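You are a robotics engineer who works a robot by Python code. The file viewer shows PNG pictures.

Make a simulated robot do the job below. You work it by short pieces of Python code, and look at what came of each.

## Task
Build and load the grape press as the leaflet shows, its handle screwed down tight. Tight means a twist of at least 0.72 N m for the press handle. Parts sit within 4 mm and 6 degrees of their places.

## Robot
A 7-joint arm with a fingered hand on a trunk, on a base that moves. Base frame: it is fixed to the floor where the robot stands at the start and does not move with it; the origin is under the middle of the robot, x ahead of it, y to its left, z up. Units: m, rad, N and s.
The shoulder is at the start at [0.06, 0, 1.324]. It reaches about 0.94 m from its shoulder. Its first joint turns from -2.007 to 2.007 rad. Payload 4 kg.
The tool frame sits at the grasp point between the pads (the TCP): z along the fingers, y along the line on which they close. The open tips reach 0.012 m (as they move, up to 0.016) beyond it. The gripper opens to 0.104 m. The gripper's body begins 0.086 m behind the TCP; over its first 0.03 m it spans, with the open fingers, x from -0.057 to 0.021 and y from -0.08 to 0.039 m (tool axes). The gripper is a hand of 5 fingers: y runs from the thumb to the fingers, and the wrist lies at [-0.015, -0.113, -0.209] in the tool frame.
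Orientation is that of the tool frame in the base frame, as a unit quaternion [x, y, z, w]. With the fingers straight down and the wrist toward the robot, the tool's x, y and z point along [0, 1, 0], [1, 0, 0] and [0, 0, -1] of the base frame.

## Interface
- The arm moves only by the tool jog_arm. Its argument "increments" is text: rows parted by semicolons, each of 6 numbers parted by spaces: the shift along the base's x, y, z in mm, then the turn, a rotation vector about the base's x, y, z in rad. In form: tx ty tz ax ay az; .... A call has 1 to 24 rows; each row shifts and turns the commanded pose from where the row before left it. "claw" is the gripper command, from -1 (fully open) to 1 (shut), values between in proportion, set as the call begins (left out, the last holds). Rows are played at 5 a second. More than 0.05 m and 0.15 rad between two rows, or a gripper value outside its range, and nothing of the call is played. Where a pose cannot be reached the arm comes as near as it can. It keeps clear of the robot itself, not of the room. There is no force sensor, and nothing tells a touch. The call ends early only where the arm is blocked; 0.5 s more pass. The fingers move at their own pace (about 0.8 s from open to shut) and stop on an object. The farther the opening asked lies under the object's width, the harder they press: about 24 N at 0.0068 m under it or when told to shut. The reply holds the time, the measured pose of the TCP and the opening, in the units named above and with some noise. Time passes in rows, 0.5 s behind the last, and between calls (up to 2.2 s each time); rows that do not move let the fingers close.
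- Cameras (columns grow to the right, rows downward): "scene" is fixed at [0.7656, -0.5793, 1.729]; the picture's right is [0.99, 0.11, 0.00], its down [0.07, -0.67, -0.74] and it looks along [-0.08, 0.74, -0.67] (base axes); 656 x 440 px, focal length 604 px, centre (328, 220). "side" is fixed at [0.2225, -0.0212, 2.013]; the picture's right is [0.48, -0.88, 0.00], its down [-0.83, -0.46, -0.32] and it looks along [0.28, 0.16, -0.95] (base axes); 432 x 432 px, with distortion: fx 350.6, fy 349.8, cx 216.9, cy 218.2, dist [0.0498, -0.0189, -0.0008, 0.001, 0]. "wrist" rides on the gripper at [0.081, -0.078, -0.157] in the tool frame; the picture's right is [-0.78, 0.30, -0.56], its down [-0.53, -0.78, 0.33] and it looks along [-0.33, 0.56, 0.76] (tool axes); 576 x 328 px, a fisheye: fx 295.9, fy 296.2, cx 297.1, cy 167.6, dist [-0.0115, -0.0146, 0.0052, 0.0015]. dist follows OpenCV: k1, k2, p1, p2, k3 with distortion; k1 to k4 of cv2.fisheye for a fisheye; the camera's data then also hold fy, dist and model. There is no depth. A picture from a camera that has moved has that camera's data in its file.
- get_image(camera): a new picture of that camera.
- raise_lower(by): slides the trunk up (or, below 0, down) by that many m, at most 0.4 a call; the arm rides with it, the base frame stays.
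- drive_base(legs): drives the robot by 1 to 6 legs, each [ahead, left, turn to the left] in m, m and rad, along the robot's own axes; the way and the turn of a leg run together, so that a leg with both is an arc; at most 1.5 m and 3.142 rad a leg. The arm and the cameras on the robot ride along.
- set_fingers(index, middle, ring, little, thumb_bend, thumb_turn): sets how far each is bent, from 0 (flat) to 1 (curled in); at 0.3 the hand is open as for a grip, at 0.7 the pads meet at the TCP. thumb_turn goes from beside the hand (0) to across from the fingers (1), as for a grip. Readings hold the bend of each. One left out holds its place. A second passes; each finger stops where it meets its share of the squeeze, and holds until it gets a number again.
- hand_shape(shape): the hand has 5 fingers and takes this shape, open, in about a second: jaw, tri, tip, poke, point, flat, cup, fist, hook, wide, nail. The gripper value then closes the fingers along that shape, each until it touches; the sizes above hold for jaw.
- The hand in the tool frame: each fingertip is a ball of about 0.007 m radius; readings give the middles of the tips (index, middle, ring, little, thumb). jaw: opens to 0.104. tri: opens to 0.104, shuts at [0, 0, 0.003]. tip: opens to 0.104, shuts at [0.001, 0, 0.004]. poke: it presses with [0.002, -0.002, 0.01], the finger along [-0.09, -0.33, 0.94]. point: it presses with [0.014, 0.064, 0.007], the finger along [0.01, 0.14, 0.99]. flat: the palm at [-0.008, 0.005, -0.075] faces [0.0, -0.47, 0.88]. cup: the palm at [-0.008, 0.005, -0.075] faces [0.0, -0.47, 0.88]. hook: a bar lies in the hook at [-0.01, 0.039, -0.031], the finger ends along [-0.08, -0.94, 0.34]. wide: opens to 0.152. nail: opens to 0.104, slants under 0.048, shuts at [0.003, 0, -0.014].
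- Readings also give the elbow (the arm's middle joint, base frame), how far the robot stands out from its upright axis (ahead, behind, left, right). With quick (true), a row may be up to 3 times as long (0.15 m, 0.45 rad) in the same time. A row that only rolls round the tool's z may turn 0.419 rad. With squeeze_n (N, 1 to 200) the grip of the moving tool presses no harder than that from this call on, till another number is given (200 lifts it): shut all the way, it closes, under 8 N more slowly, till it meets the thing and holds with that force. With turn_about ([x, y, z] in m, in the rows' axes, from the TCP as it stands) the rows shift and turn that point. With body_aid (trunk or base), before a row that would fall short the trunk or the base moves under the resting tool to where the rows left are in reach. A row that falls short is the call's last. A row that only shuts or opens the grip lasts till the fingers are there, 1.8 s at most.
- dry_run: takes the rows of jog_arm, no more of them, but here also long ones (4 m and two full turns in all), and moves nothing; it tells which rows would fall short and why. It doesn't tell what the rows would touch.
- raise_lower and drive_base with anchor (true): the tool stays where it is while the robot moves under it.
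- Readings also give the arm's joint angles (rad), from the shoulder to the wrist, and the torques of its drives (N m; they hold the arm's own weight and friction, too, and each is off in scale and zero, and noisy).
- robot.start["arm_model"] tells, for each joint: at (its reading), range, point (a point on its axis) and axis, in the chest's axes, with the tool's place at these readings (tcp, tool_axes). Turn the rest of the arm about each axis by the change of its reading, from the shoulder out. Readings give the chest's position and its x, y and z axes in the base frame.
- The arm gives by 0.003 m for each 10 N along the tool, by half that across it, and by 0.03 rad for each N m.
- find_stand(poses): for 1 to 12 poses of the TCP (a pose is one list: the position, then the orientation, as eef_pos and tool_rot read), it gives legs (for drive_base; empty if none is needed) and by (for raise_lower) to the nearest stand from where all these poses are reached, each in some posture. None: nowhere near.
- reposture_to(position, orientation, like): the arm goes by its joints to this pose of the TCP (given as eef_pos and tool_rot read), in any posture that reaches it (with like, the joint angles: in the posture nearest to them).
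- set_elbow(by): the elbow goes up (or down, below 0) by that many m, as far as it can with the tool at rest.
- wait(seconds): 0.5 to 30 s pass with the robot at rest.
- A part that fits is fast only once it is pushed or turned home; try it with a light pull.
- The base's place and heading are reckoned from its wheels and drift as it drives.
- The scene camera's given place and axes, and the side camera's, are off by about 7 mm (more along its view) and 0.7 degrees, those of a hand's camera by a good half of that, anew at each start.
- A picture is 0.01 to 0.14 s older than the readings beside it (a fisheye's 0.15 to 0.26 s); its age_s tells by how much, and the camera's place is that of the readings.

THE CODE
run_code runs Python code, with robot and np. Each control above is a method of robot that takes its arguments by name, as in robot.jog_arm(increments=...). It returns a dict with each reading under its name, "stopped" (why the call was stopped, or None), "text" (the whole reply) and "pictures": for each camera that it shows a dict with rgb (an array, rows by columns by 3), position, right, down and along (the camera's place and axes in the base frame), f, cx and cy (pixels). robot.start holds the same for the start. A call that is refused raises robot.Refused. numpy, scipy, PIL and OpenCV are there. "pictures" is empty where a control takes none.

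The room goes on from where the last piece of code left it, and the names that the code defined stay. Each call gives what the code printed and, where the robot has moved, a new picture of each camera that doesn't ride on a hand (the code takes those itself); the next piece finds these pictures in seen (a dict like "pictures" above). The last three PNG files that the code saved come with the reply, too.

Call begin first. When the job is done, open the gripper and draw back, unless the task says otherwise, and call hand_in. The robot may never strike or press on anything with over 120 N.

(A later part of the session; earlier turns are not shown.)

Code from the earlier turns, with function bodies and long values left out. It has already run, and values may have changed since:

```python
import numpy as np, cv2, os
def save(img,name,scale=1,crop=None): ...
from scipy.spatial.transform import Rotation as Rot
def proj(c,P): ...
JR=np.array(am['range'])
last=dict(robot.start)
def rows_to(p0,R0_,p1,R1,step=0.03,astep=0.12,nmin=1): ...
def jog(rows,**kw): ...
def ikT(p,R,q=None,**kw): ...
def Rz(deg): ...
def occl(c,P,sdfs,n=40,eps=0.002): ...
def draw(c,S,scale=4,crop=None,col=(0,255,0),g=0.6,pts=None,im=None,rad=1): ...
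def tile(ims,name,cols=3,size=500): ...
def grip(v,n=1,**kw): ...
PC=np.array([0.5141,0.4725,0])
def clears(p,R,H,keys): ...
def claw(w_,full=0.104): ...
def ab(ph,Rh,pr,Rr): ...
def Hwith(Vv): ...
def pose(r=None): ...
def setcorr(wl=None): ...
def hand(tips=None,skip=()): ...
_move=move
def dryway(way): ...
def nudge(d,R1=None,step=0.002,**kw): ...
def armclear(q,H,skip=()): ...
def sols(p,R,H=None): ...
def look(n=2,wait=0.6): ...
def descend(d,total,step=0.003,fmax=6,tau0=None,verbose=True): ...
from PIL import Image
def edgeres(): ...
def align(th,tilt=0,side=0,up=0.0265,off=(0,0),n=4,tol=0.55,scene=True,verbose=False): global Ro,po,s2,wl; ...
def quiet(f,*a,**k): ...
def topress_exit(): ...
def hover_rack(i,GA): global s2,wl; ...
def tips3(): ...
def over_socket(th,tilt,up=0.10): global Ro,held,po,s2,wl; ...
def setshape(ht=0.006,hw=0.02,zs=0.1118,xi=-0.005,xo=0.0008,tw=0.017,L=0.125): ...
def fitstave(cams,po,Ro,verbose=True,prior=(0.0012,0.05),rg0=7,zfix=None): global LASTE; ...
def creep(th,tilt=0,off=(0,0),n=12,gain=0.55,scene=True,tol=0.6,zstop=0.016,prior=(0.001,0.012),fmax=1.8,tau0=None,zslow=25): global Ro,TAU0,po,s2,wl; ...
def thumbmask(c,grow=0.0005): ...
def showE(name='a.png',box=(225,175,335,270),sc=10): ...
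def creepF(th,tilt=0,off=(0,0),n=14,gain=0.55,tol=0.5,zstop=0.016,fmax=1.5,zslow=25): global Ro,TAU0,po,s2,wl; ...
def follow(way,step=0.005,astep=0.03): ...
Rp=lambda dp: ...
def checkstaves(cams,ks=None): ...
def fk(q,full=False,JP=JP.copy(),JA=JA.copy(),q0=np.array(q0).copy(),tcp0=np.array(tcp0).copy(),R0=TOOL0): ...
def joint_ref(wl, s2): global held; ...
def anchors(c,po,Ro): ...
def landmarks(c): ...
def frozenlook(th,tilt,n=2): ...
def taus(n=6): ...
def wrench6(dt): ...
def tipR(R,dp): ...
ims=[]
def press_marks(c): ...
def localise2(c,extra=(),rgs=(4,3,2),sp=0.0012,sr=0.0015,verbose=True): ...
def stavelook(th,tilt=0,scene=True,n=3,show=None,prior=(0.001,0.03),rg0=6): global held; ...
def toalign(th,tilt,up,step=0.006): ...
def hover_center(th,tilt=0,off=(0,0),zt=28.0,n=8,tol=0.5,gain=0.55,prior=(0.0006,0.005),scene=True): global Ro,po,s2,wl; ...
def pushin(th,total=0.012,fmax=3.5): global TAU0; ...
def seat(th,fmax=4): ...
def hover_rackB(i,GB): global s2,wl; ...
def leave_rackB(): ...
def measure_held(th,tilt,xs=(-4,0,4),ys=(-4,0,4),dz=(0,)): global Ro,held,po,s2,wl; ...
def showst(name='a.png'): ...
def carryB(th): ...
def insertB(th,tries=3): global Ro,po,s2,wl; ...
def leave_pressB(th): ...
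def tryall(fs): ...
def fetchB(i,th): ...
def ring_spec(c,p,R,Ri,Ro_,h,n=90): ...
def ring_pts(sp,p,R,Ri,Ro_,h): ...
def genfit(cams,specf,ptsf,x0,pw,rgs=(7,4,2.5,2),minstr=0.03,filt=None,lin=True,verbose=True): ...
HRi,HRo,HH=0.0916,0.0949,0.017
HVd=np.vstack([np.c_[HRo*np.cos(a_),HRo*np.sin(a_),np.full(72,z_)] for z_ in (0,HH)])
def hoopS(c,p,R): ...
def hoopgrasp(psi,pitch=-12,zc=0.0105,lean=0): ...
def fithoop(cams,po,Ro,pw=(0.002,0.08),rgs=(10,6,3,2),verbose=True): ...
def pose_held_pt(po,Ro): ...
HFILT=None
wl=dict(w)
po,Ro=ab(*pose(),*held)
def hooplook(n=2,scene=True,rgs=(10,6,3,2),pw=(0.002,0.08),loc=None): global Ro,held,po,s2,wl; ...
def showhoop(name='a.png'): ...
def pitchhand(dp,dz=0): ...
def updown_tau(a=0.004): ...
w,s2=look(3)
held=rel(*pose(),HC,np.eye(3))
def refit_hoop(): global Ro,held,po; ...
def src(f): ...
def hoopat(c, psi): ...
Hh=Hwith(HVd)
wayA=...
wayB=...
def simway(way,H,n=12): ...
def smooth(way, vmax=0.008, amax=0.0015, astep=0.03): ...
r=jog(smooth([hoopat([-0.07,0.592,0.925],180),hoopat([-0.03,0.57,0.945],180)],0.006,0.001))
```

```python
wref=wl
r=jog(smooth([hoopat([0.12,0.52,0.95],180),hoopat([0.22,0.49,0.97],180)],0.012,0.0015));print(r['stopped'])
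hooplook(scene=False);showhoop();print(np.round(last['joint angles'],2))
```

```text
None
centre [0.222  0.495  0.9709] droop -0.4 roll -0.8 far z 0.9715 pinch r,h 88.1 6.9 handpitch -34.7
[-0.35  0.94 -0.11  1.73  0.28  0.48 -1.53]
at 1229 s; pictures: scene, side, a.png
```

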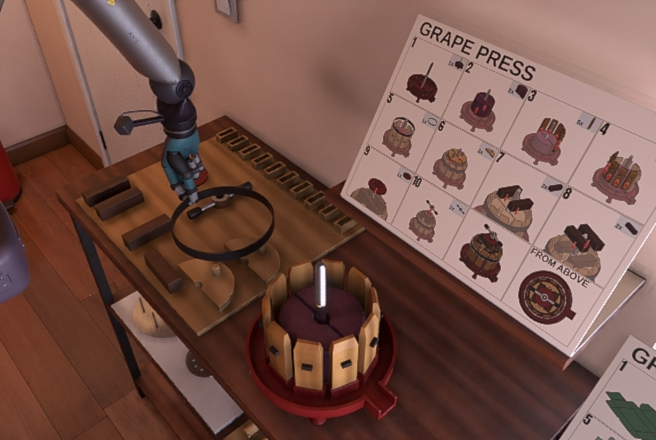

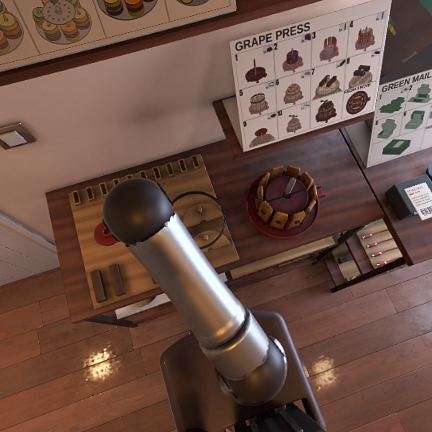

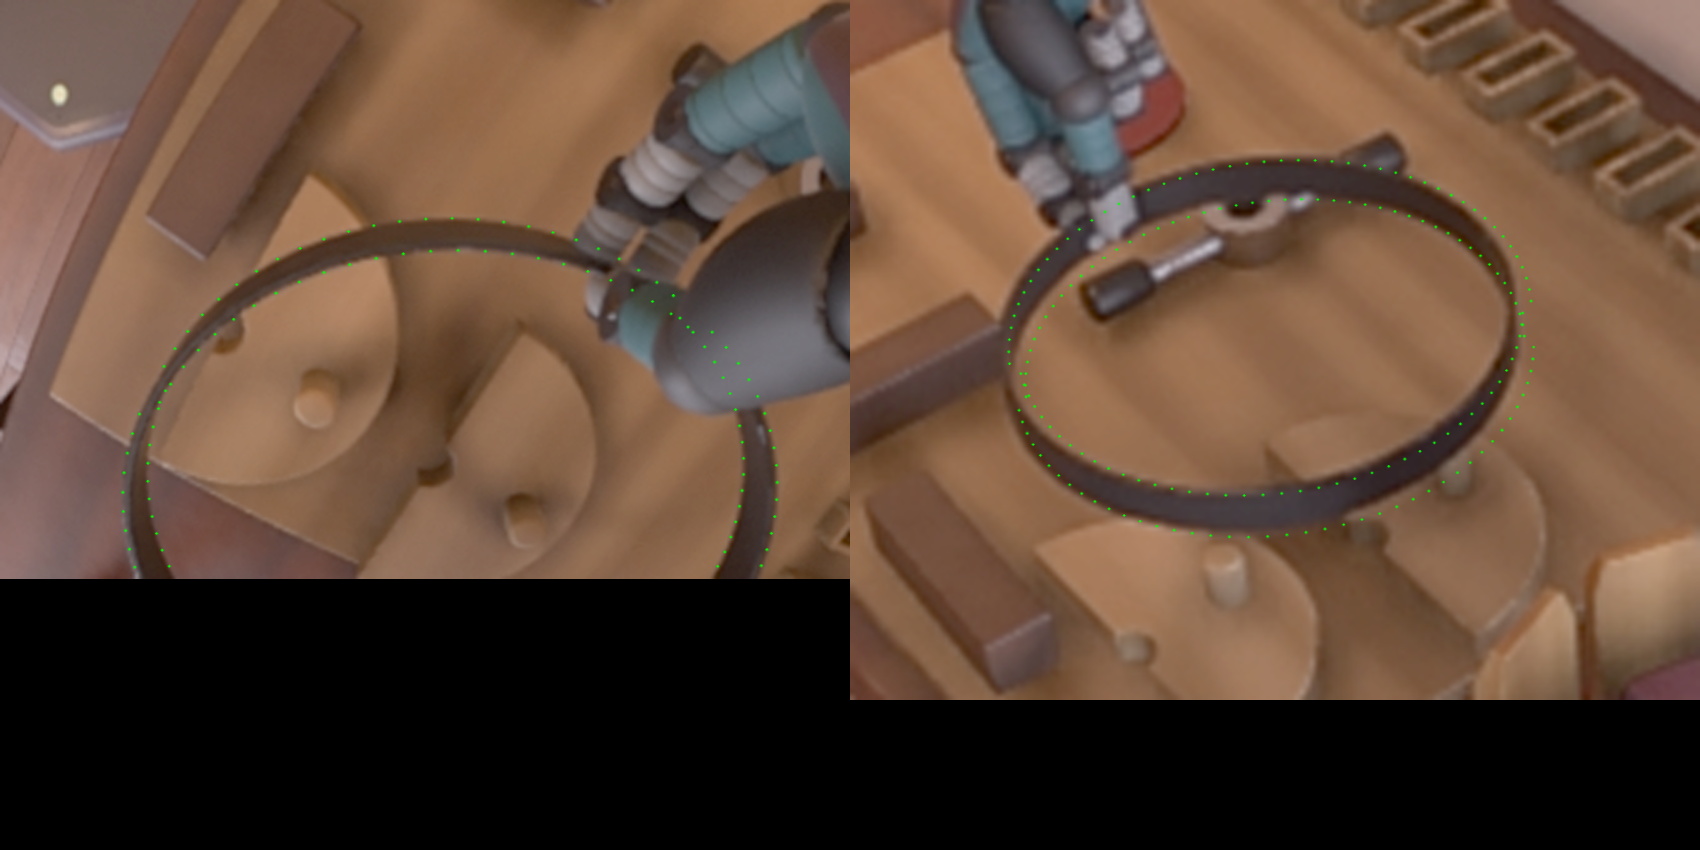

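```python
setcorr()
r=jog(smooth([hoopat([0.25,0.48,1.03],180),hoopat([0.29,0.465,1.10],180),hoopat([0.36,0.462,1.145],180)],0.012,0.0015));print(r['stopped'])
hooplook(scene=False);showhoop();print(np.round(last['joint angles'],2))
```

```text
None
centre [0.358  0.4601 1.1442] droop 0.6 roll 2.1 far z 1.1432 pinch r,h 88.3 7.5 handpitch -34.6
[-0.12  0.45 -0.22  1.92  0.19  0.79 -1.78]
at 1236 s; pictures: scene, side, a.png
```

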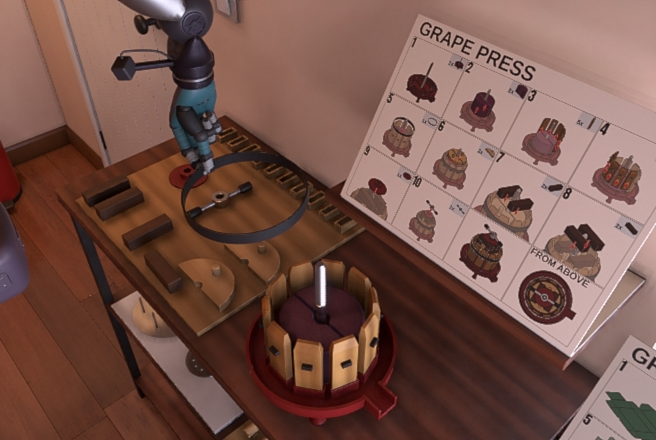

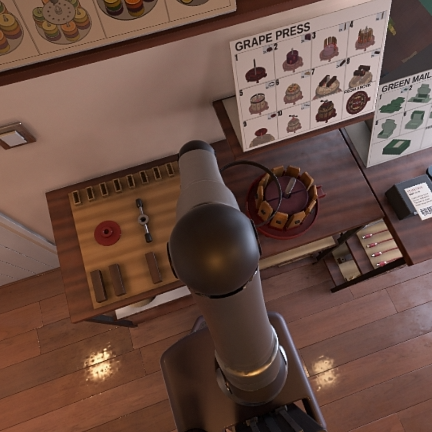

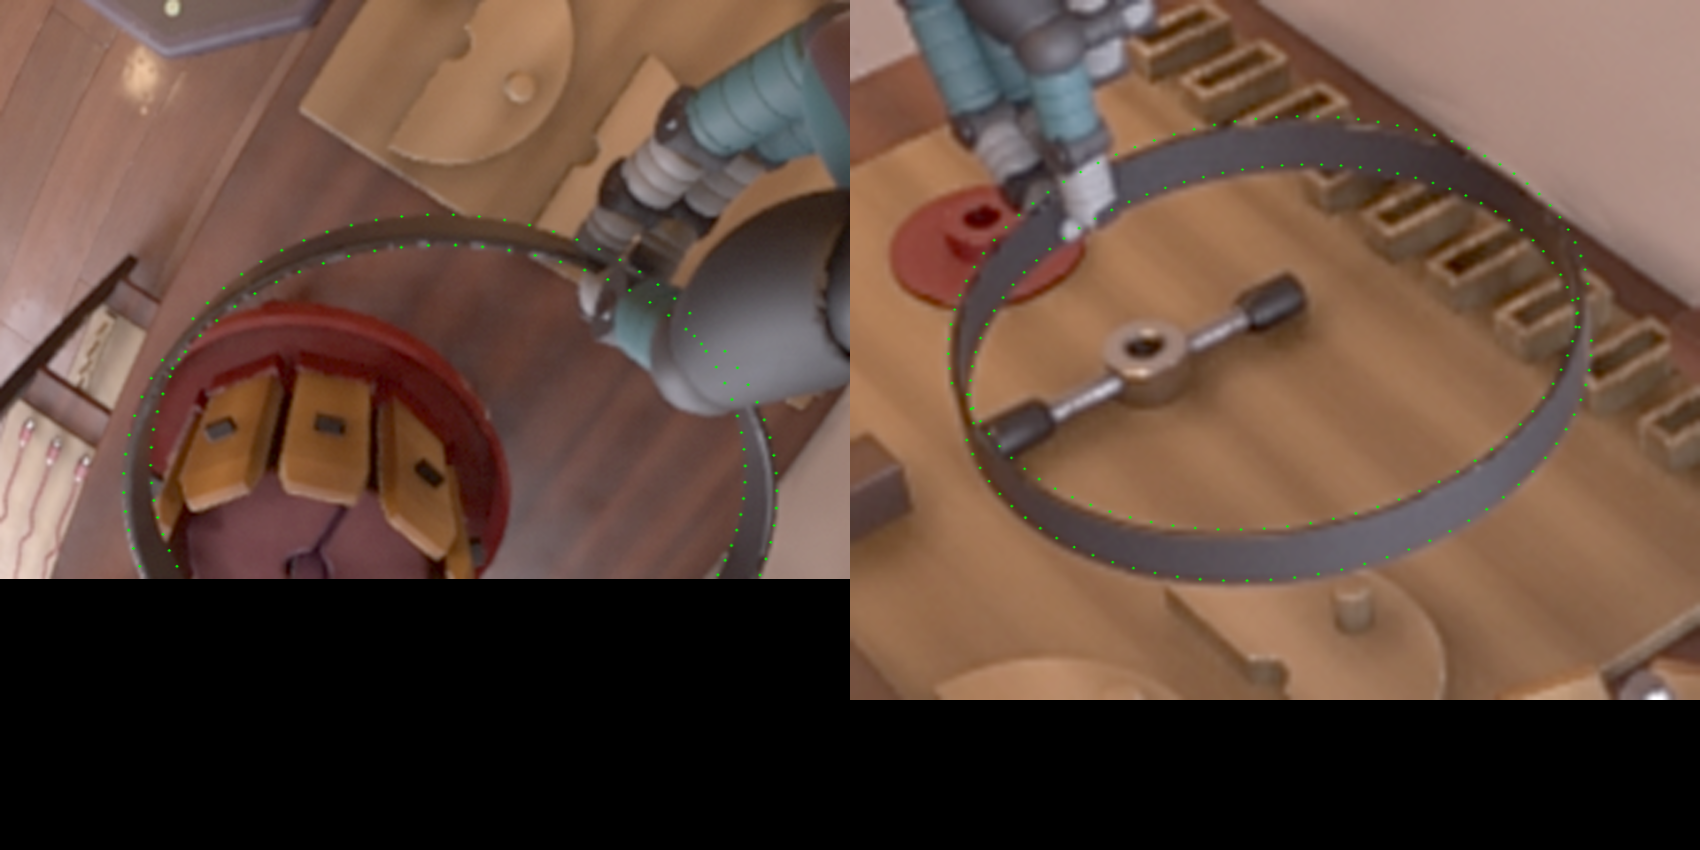

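```python
r=jog(smooth([hoopat([PC[0],PC[1],1.143],180)],0.012,0.0015));print(r['stopped'])
r=jog(smooth([hoopat([PC[0],PC[1],1.062],180)],0.008,0.0015));print(r['stopped'])
def hoopmask(c):
    im=np.zeros(c['rgb'].shape[:2],np.uint8);p_,R_=ab(*c['hand'],*held);th=np.linspace(0,2*np.pi,73)
    for a,b in zip(th[:-1],th[1:]):
        V=np.array([[r*np.cos(t),r*np.sin(t),z] for r in(HRi-0.001,HRo+0.001) for t in(a,b) for z in(-0.001,HH+0.001)])@R_.T+p_
        cv2.fillConvexPoly(im,cv2.convexHull(proj(c,V).astype(np.int32)),1)
    return cv2.dilate(im,np.ones((3,3),np.uint8))>0
def locH(w):
    w2=dict(w);w2['mask']=w['mask']|hoopmask(w);c=localise2(w2);c['mask']=w['mask'];return c
hooplook(scene=False,loc=locH);showhoop();print(np.round(last['joint angles'],2))
```

```text
None
None
loc {'seated': (87, 0.58), 'plate': (24, 0.09), 'rim': (25, 0.24)} hand shift [1.3 0.2 1. ]
centre [0.5161 0.4745 1.0633] droop 1.4 roll 1.0 far z 1.061 pinch r,h 88.3 6.9 handpitch -34.6
[ 0.26  0.73 -0.21  1.76  0.27  0.7  -2.19]
at 1245 s; pictures: scene, side, a.png
```

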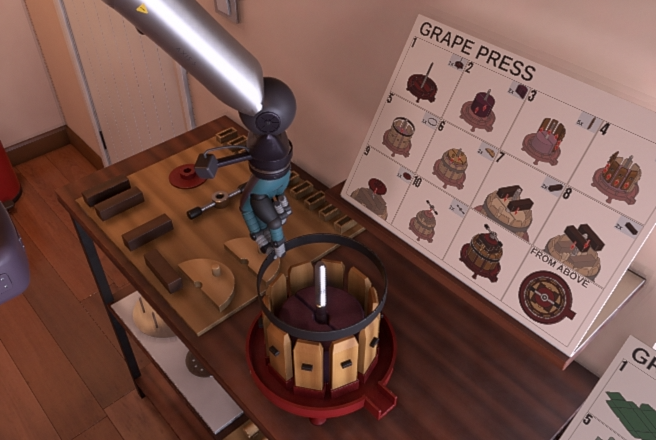

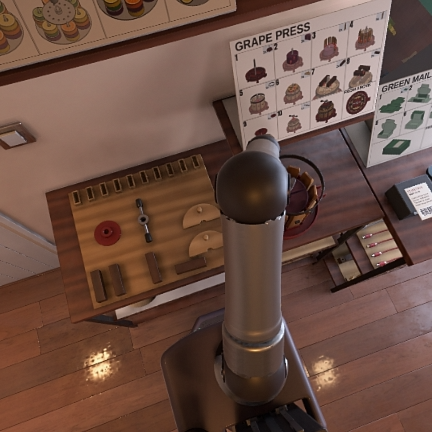

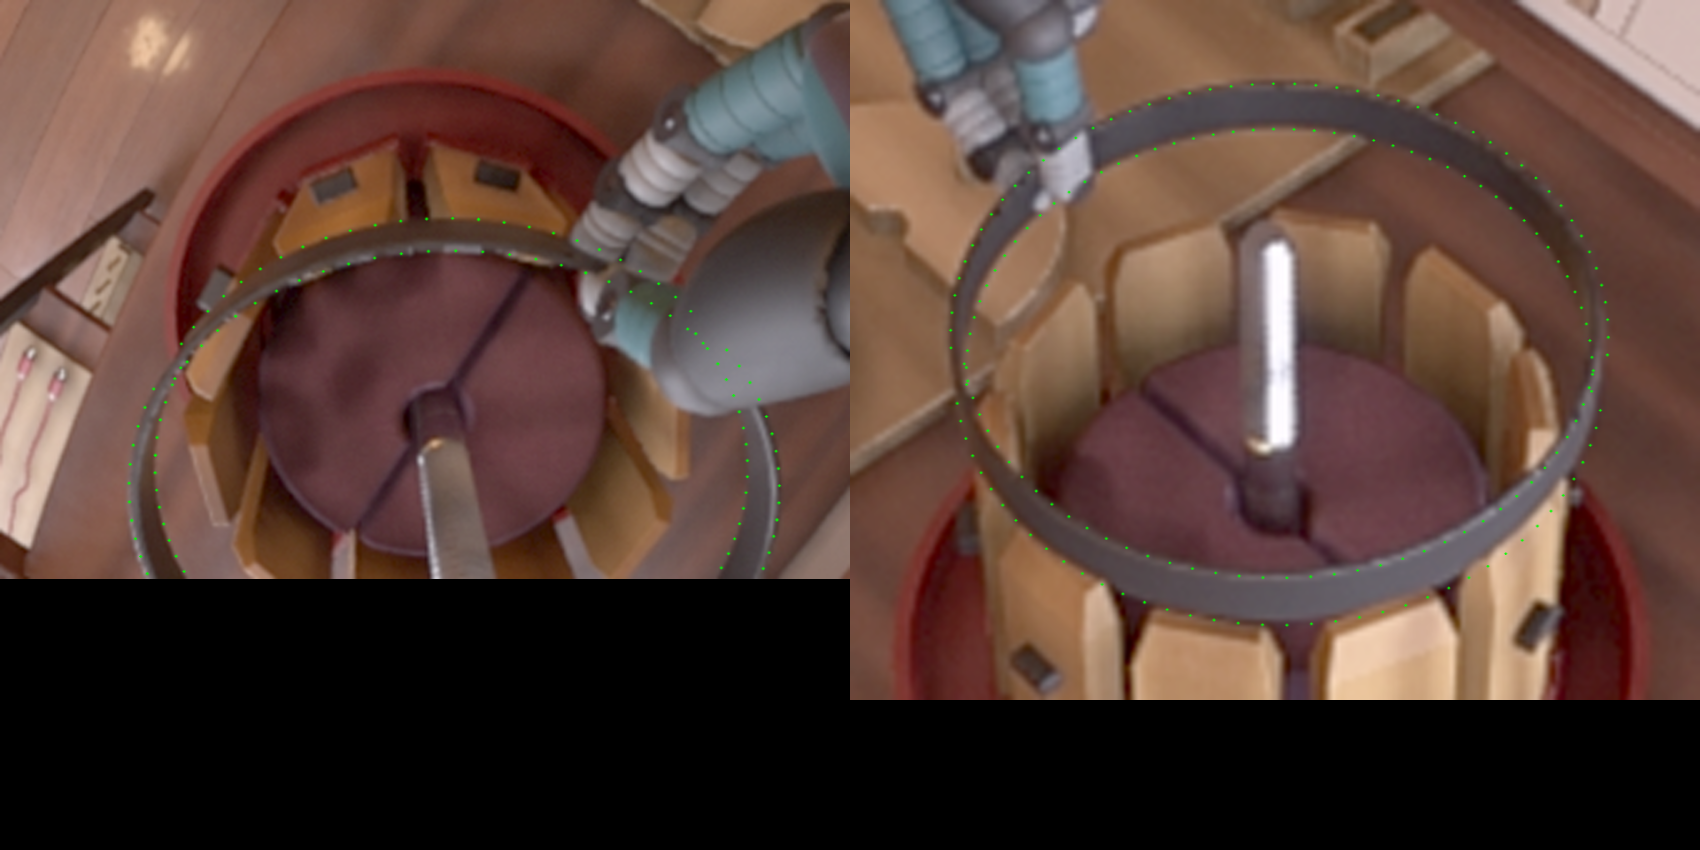

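```python
def tipsW():
    p,R=pose();return np.array(last['fingertips'])@R.T+p
def polar(P): 
    d=P[:,:2]-PC[:2];return np.c_[np.hypot(*d.T)*1000,np.degrees(np.arctan2(d[:,1],d[:,0]))%360,P[:,2]*1000].round(1)
hooplook(scene=True,loc=locH)
print(polar(tipsW()))
r=jog(smooth([hoopat([PC[0],PC[1],1.047],180)],0.004,0.001));print(r['stopped'])
hooplook(n=3,scene=True,loc=locH);showhoop();print(polar(tipsW()))
```

```text
loc {'seated': (81, 0.64), 'plate': (24, 0.09), 'rim': (27, 0.21)} hand shift [ 1.3 -0.   0.8]
centre [0.5154 0.4738 1.0646] droop 1.2 roll 1.1 far z 1.0627 pinch r,h 87.5 5.9 handpitch -34.6
[[  95.5  189.  1067.7]
 [  96.6  179.3 1067.1]
 [ 122.7  171.6 1133.3]
 [ 128.1  166.3 1136. ]
 [  84.6  185.1 1076.3]]
None
loc {'seated': (91, 0.5), 'plate': (24, 0.07), 'rim': (22, 0.39)} hand shift [ 3.2 -0.9  1. ]
centre [0.5134 0.4721 1.0465] droop 1.1 roll 1.3 far z 1.0447 pinch r,h 87.4 5.8 handpitch -34.6
[[  97.7  189.7 1049.4]
 [  98.6  180.2 1048.8]
 [ 124.5  172.4 1115. ]
 [ 129.8  167.2 1117.7]
 [  86.7  186.  1058.1]]
at 1248 s; pictures: scene, side, a.png
```

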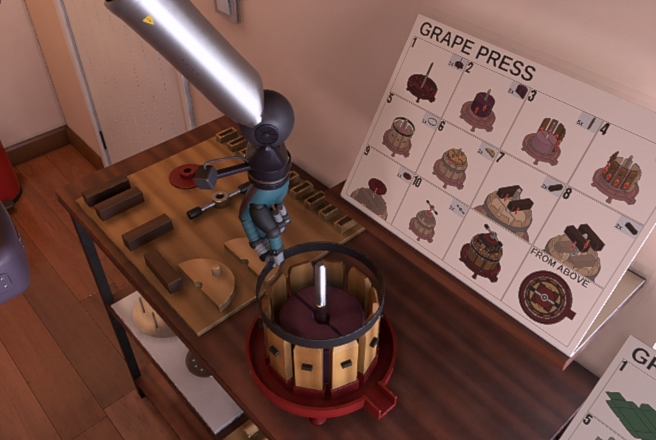

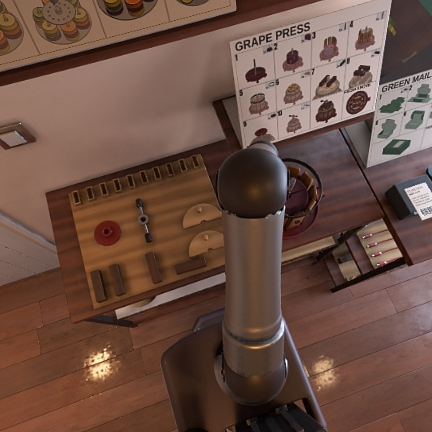

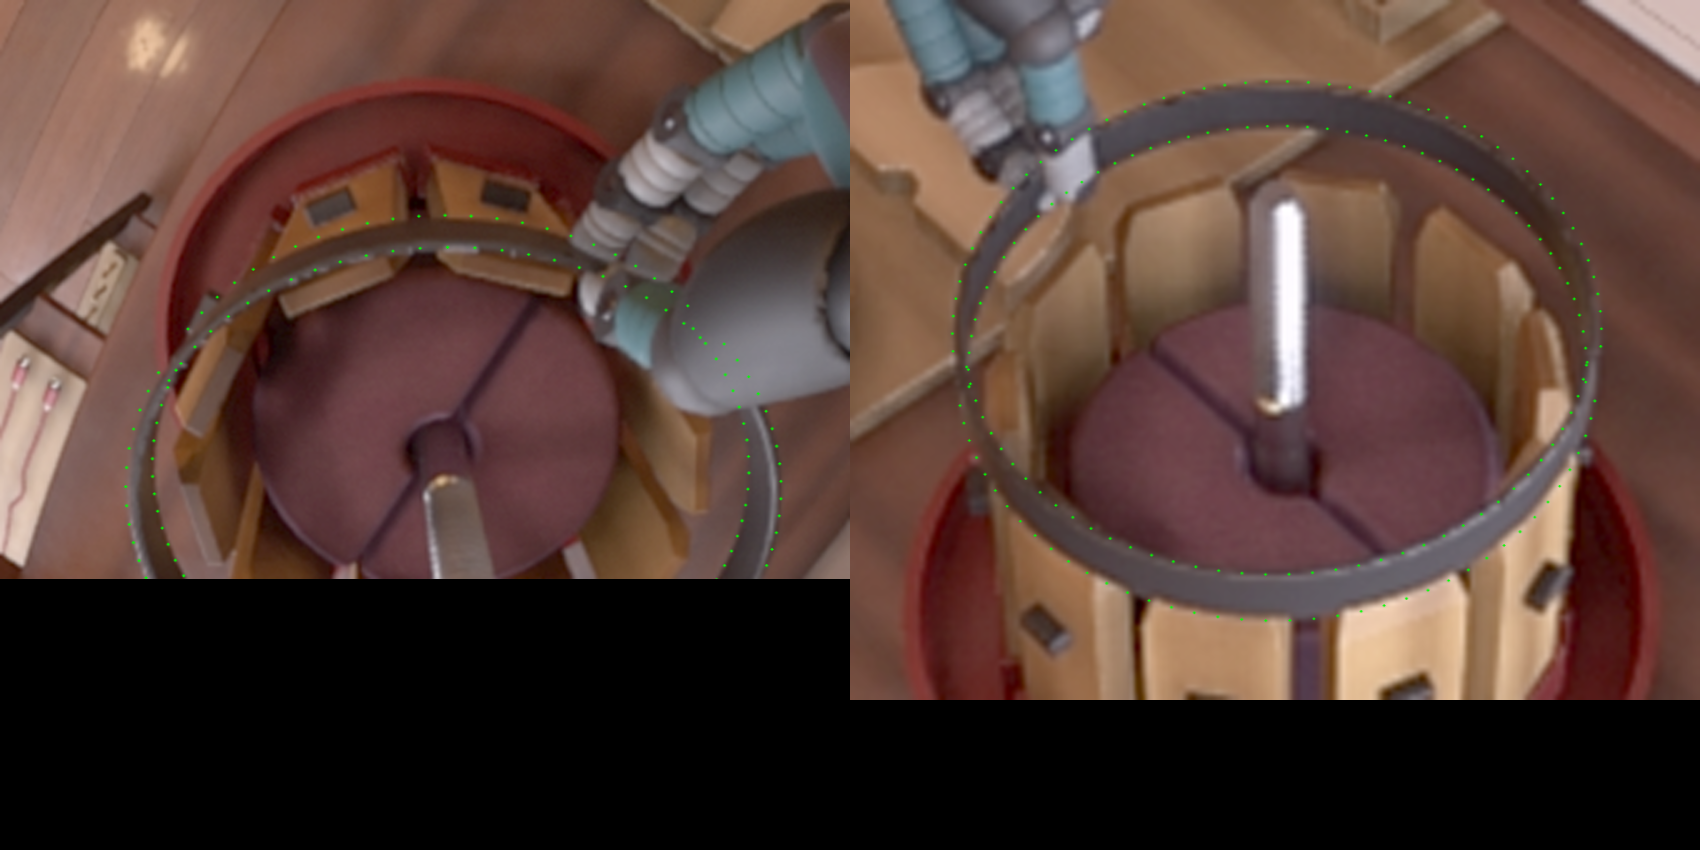

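```python
r=jog(smooth([hoopat([PC[0],PC[1],1.045],174.5)],0.003,0.001,0.02));print(r['stopped'])
hooplook(n=2,scene=True,loc=locH);print(polar(tipsW()))
e=np.r_[PC[:2]-po[:2],0]*0.6
nudge(e+[0,0,-0.004],step=0.002)
hooplook(n=2,scene=True,loc=locH);print(polar(tipsW()))
tau0,sd=taus(3)
descend((0,0,-1),0.009,0.003,5,tau0)
hooplook(n=2,scene=True,loc=locH);showhoop();print(polar(tipsW()))
```

```text
None
loc {'seated': (90, 0.42), 'plate': (30, 0.14), 'rim': (23, 0.23)} hand shift [ 2.1 -0.3  0.8]
centre [0.5144 0.4717 1.0451] droop 1.0 roll 4.4 far z 1.0434 pinch r,h 87.5 6.7 handpitch -34.6
[[  95.8  185.1 1047.6]
 [  96.7  174.5 1048.3]
 [ 123.6  167.2 1114.1]
 [ 129.   162.  1116.7]
 [  85.8  180.8 1057.1]]
loc {'seated': (89, 0.48), 'plate': (30, 0.07), 'rim': (22, 0.27)} hand shift [ 2.  -0.8  1.3]
centre [0.5146 0.4755 1.0391] droop 2.5 roll 2.7 far z 1.0351 pinch r,h 87.9 6.5 handpitch -34.6
[[  95.7  184.5 1043.7]
 [  96.8  174.  1044.5]
 [ 123.8  166.8 1110.3]
 [ 129.3  161.6 1112.9]
 [  85.6  180.  1054.2]]
[(np.float64(2.9), [0.1, -0.1, 0.5]), (np.float64(5.5), [-0.3, -0.2, 1.7]), (np.float64(8.6), [-0.3, -0.4, 1.3])]
loc {'seated': (72, 0.45), 'plate': (27, 0.1), 'rim': (22, 0.3)} hand shift [ 2.  -0.4  0.8]
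centre [0.5149 0.4732 1.0307] droop 2.2 roll 3.6 far z 1.0271 pinch r,h 88.1 6.3 handpitch -34.6
[[  95.9  184.3 1035. ]
 [  96.6  173.6 1034.9]
 [ 123.7  167.1 1101.2]
 [ 129.1  161.9 1103.8]
 [  85.6  180.4 1045.1]]
at 1256 s; pictures: scene, side, a.png
```

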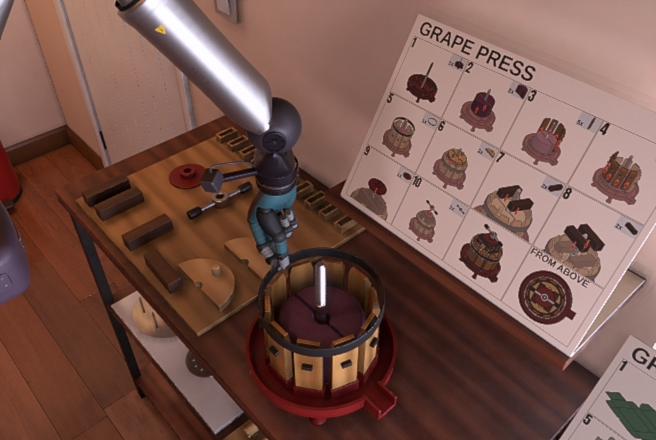

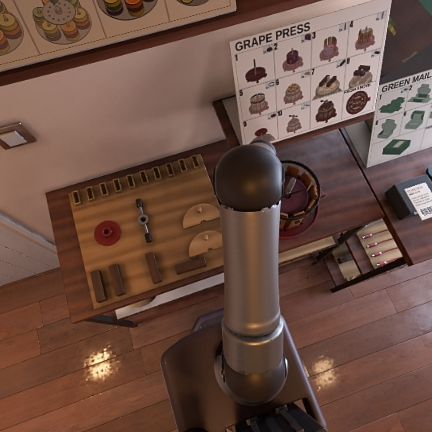

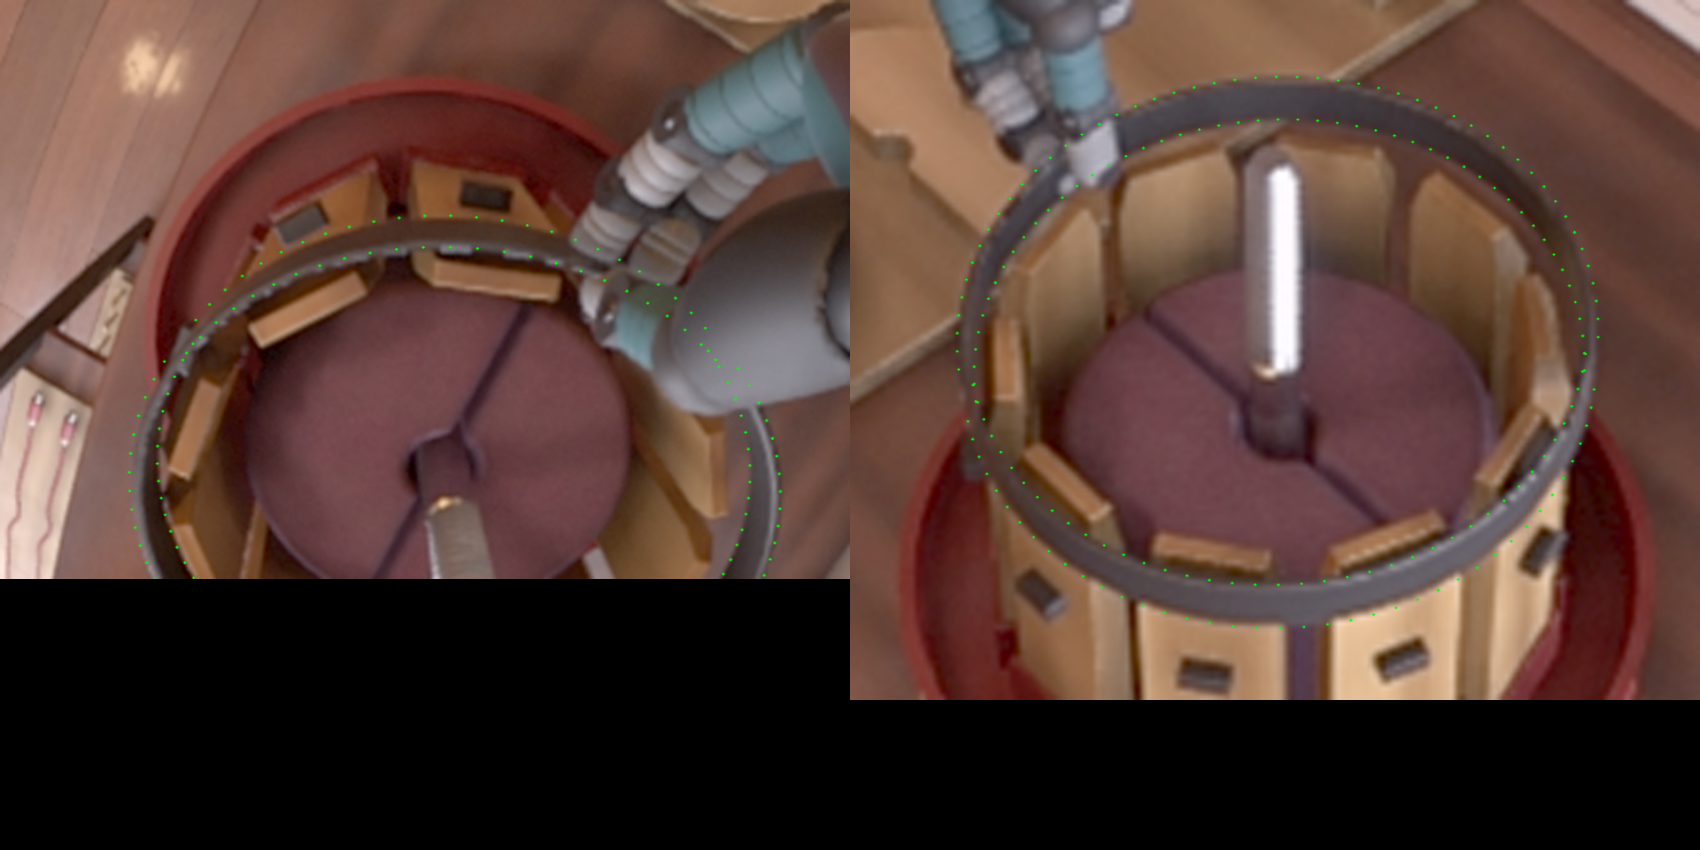

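```python
p,R=pose();print(p,R.round(3),'lean',np.degrees(np.arcsin(R[2,0])))
def tilt(Ro): n=Ro[:,2];return np.degrees(n[:2]).round(1)
for cams in ([wl],[s2],[wl,s2]):
    a,b=fithoop(cams,po,Ro,(0.004,0.1),(6,3,2),verbose=False);print(a.round(4),tilt(b))
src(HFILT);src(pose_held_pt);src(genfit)
```

```text
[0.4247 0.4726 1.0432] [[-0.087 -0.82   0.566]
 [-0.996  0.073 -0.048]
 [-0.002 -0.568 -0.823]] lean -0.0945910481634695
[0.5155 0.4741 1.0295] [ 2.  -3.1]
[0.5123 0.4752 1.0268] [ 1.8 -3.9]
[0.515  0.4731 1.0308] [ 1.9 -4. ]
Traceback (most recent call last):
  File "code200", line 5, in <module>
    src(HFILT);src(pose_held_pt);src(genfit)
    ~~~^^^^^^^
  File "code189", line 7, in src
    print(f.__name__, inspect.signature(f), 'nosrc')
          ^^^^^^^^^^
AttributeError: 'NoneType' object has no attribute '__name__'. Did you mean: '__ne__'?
at 1256 s; pictures: none, as the robot has not moved
```

```python
p,R=pose();c_=p+R@[0,0,0.004];dR=Rot.from_rotvec(np.radians([-3.0,0,0])).as_matrix();R1=dR@R
jog(rows_to(p,R,c_-R1@[0,0,0.004]+[0,0,-0.002],R1,0.002,0.015))
tau0,sd=taus(3)
hooplook(n=2,scene=True,loc=locH);print(tilt(Ro),polar(tipsW()))
descend((0,0,-1),0.007,0.0024,4,tau0)
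hooplook(n=2,scene=True,loc=locH);showhoop();print(tilt(Ro),polar(tipsW()))
```

```text
loc {'seated': (81, 0.51), 'plate': (24, 0.06), 'rim': (21, 0.23)} hand shift [1.8 0.2 1.3]
centre [0.5151 0.4722 1.0288] droop 2.3 roll 0.5 far z 1.025 pinch r,h 87.7 6.2 handpitch -34.8
[ 2.3 -0.6] [[  95.3  184.6 1034. ]
 [  96.   173.9 1033. ]
 [ 123.7  165.8 1098.3]
 [ 129.4  160.5 1100.3]
 [  84.9  180.4 1043.7]]
[(np.float64(2.4), [-0.2, 0.1, 0.1]), (np.float64(5.6), [0.0, -0.3, 1.3]), (np.float64(6.9), [0.3, -0.0, 0.0])]
loc {'seated': (63, 0.43), 'plate': (23, 0.12), 'rim': (20, 0.14)} hand shift [ 2.3 -0.4  1. ]
centre [0.515  0.4719 1.022 ] droop 1.9 roll 0.6 far z 1.0189 pinch r,h 88.0 6.4 handpitch -34.8
[ 1.9 -0.7] [[  95.8  184.9 1026.8]
 [  96.3  174.2 1025.8]
 [ 123.9  166.  1091.1]
 [ 129.6  160.8 1093.1]
 [  85.3  180.8 1036.5]]
at 1262 s; pictures: scene, side, a.png
```

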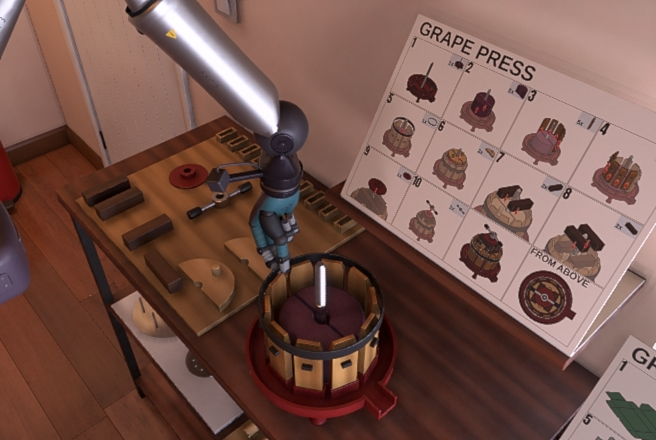

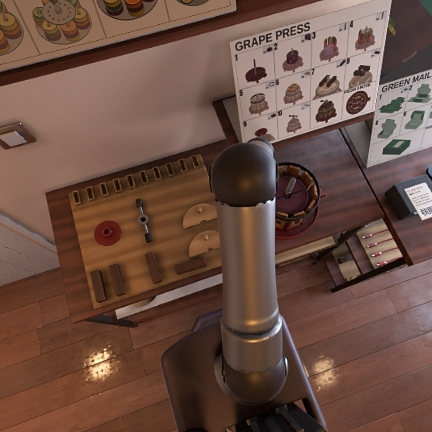

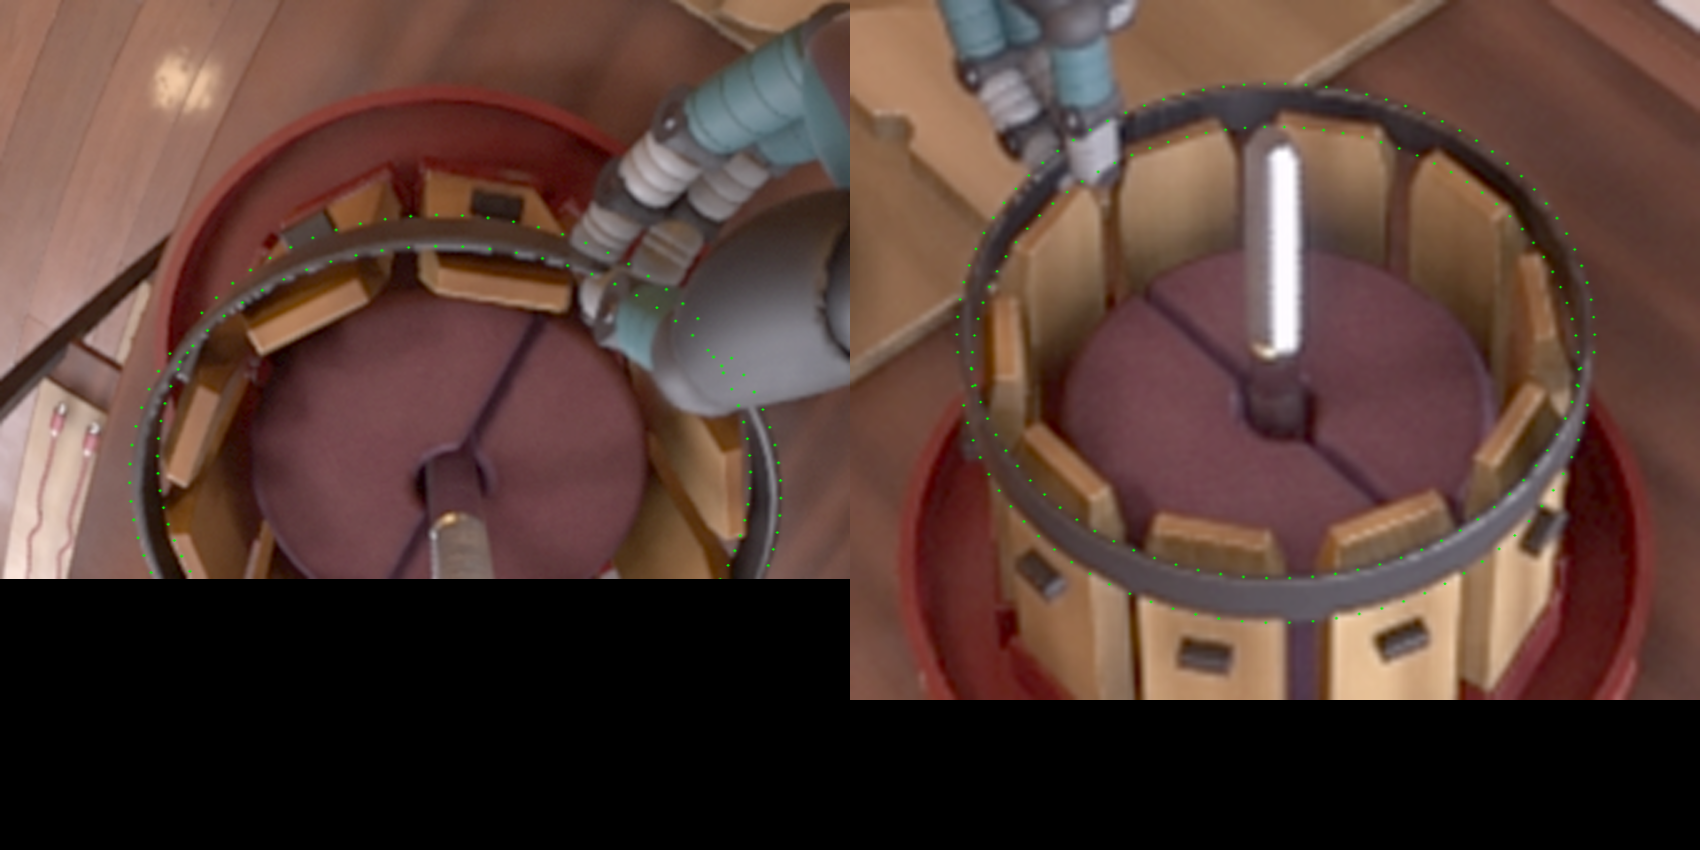

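```python
tau0,sd=taus(2)
descend((0,0,-1),0.005,0.0017,3,tau0)
for s_ in (13,8,4):
    grip(1,3,squeeze_n=s_)
    w,s2=look(1,0.5);print(s_,last['fingertips'][0],last['fingertips'][4])
    if s_==13: ims=[]
    ims.append(s2['rgb'][230:400,235:405])
tile([Image.fromarray(i).resize((560,560),Image.BICUBIC) for i in ims],'a.png',3,560)
```

```text
[(np.float64(1.2), [-0.4, -0.2, 1.7]), (np.float64(4.2), [-0.5, -0.5, 1.0]), (np.float64(5.2), [0.0, -0.1, -0.1])]
13 [0.0088, 0.0086, 0.0031] [0.0013, -0.0055, 0.0022]
8 [0.0091, 0.0096, 0.0042] [0.001, -0.0063, 0.0022]
4 [0.009, 0.0099, 0.0037] [0.001, -0.0063, 0.0022]
Traceback (most recent call last):
  File "code202", line 8, in <module>
    tile([Image.fromarray(i).resize((560,560),Image.BICUBIC) for i in ims],'a.png',3,560)
    ~~~~^^^^^^^^^^^^^^^^^^^^^^^^^^^^^^^^^^^^^^^^^^^^^^^^^^^^^^^^^^^^^^^^^^^^^^^^^^^^^^^^^
  File "code20", line 50, in tile
    f=size/max(im.shape[:2]);im=cv2.resize(im,None,fx=f,fy=f,interpolation=cv2.INTER_AREA if f<1 else cv2.INTER_CUBIC)[:size,:size]
               ^^^^^^^^
AttributeError: 'Image' object has no attribute 'shape'. Did you mean: 'save'?
at 1269 s; pictures: scene, side
```

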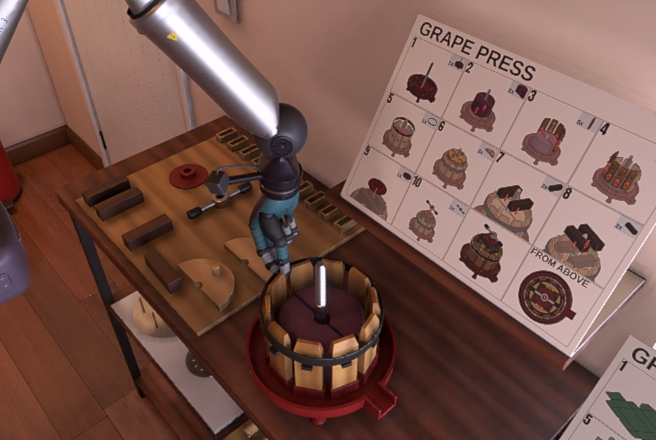

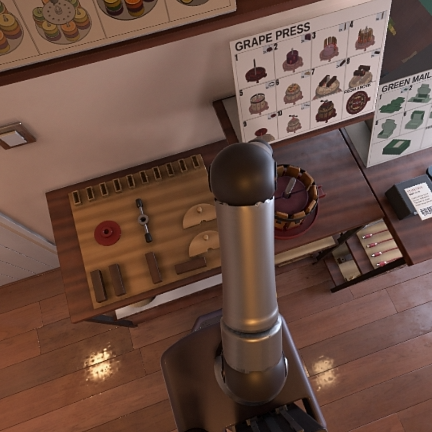

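```python
grip(1,3,squeeze_n=1.5)
w,s2=look(1,0.5);ims.append(s2['rgb'][230:400,235:405])
grip(claw(0.014),3,squeeze_n=8)
w,s2=look(1,0.5);ims.append(s2['rgb'][230:400,235:405]);print(polar(tipsW()))
nudge([0,0,0.03],step=0.004)
nudge([0,0,0.03],step=0.01)
w,s2=look(2);ims.append(s2['rgb'][230:400,235:405])
tile(ims,'a.png',3,560);save(w['rgb'],'b.png') if False else None
```

```text
[[  99.6  185.1 1018.2]
 [  97.6  174.8 1017.3]
 [ 116.4  165.3 1076.4]
 [ 122.5  160.6 1082.4]
 [  74.8  181.2 1035.3]]
at 1277 s; pictures: scene, side, a.png
```

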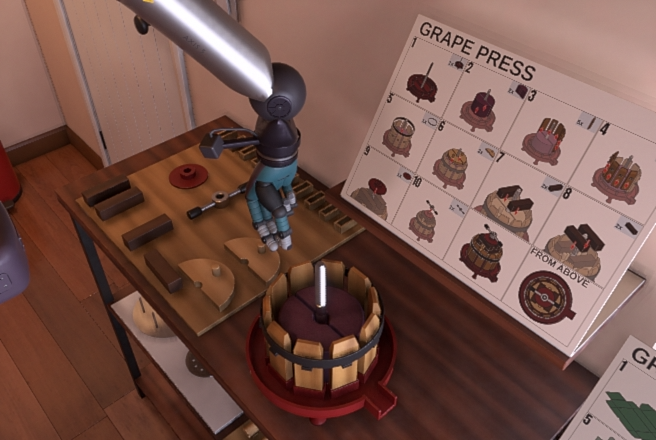

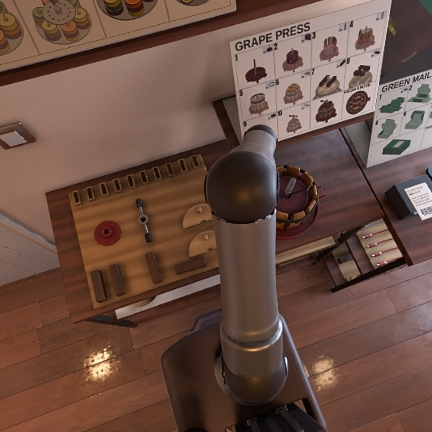

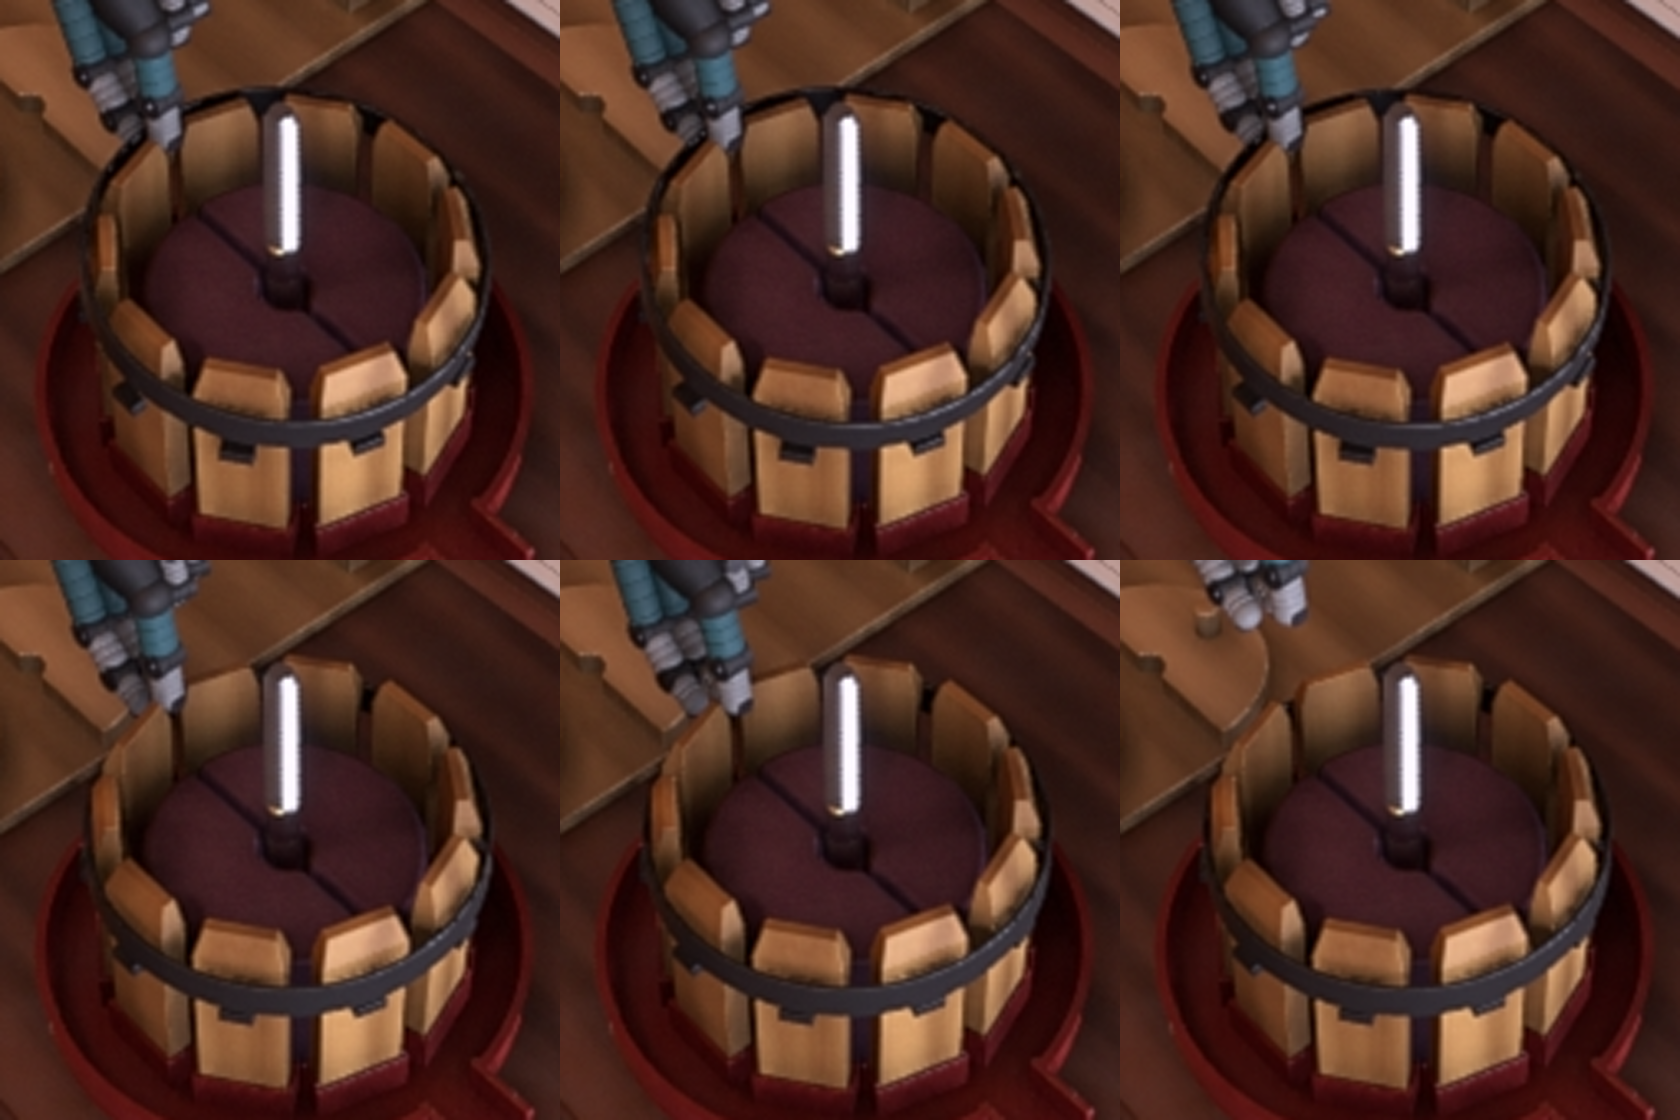

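```python
def ringmask(c,p_,R_):
    im=np.zeros(c['rgb'].shape[:2],np.uint8);th=np.linspace(0,2*np.pi,73)
    for a,b in zip(th[:-1],th[1:]):
        V=np.array([[r*np.cos(t),r*np.sin(t),z] for r in(HRi-0.001,HRo+0.001) for t in(a,b) for z in(-0.001,HH+0.001)])@R_.T+p_
        cv2.fillConvexPoly(im,cv2.convexHull(proj(c,V).astype(np.int32)),1)
    return cv2.dilate(im,np.ones((3,3),np.uint8))>0
HP=np.array([PC[0],PC[1],0.999])
def locP(w,extra=(),**kw):
    w2=dict(w);w2['mask']=w['mask']|ringmask(w,HP,np.eye(3));c=localise2(w2,extra,**kw);c['mask']=w['mask'];return c
w,s2=look(3);wl=locP(w);setcorr(wl)
def visring(c,sp):
    return sp
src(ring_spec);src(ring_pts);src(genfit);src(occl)
tile([draw(wl,hoopS(wl,HP,np.eye(3)),3,(60,60,380,328)),draw(s2,hoopS(s2,HP,np.eye(3)),6,(235,240,405,410))],'a.png',2,850)
```

```text
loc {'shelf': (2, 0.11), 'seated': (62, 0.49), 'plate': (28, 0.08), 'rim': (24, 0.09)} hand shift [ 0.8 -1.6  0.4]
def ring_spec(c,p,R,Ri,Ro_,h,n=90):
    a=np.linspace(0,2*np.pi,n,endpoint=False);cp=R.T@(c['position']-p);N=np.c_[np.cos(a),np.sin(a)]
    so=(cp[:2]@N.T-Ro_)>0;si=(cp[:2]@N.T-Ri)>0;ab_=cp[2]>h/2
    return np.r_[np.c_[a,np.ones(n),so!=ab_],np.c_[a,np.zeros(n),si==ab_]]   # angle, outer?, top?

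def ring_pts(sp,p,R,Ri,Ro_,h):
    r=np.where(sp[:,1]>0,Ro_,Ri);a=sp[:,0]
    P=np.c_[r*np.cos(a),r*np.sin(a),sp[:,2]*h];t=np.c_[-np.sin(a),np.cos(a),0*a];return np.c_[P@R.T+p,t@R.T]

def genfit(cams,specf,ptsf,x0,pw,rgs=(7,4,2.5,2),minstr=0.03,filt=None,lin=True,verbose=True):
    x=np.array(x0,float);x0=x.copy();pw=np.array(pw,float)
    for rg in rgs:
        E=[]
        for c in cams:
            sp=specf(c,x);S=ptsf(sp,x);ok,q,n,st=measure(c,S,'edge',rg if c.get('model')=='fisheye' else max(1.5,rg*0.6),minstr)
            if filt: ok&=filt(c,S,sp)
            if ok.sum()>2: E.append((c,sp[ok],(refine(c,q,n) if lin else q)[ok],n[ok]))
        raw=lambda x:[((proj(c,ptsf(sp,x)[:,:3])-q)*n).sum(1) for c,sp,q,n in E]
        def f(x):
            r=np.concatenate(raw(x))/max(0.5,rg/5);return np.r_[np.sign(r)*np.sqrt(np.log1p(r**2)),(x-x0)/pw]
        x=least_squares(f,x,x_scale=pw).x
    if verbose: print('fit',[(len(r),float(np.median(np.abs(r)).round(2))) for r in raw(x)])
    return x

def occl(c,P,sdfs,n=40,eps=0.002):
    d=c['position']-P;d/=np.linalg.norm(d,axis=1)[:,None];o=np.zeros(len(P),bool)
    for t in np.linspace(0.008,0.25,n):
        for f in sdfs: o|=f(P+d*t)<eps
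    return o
at 1277 s; pictures: scene, side, a.png
```

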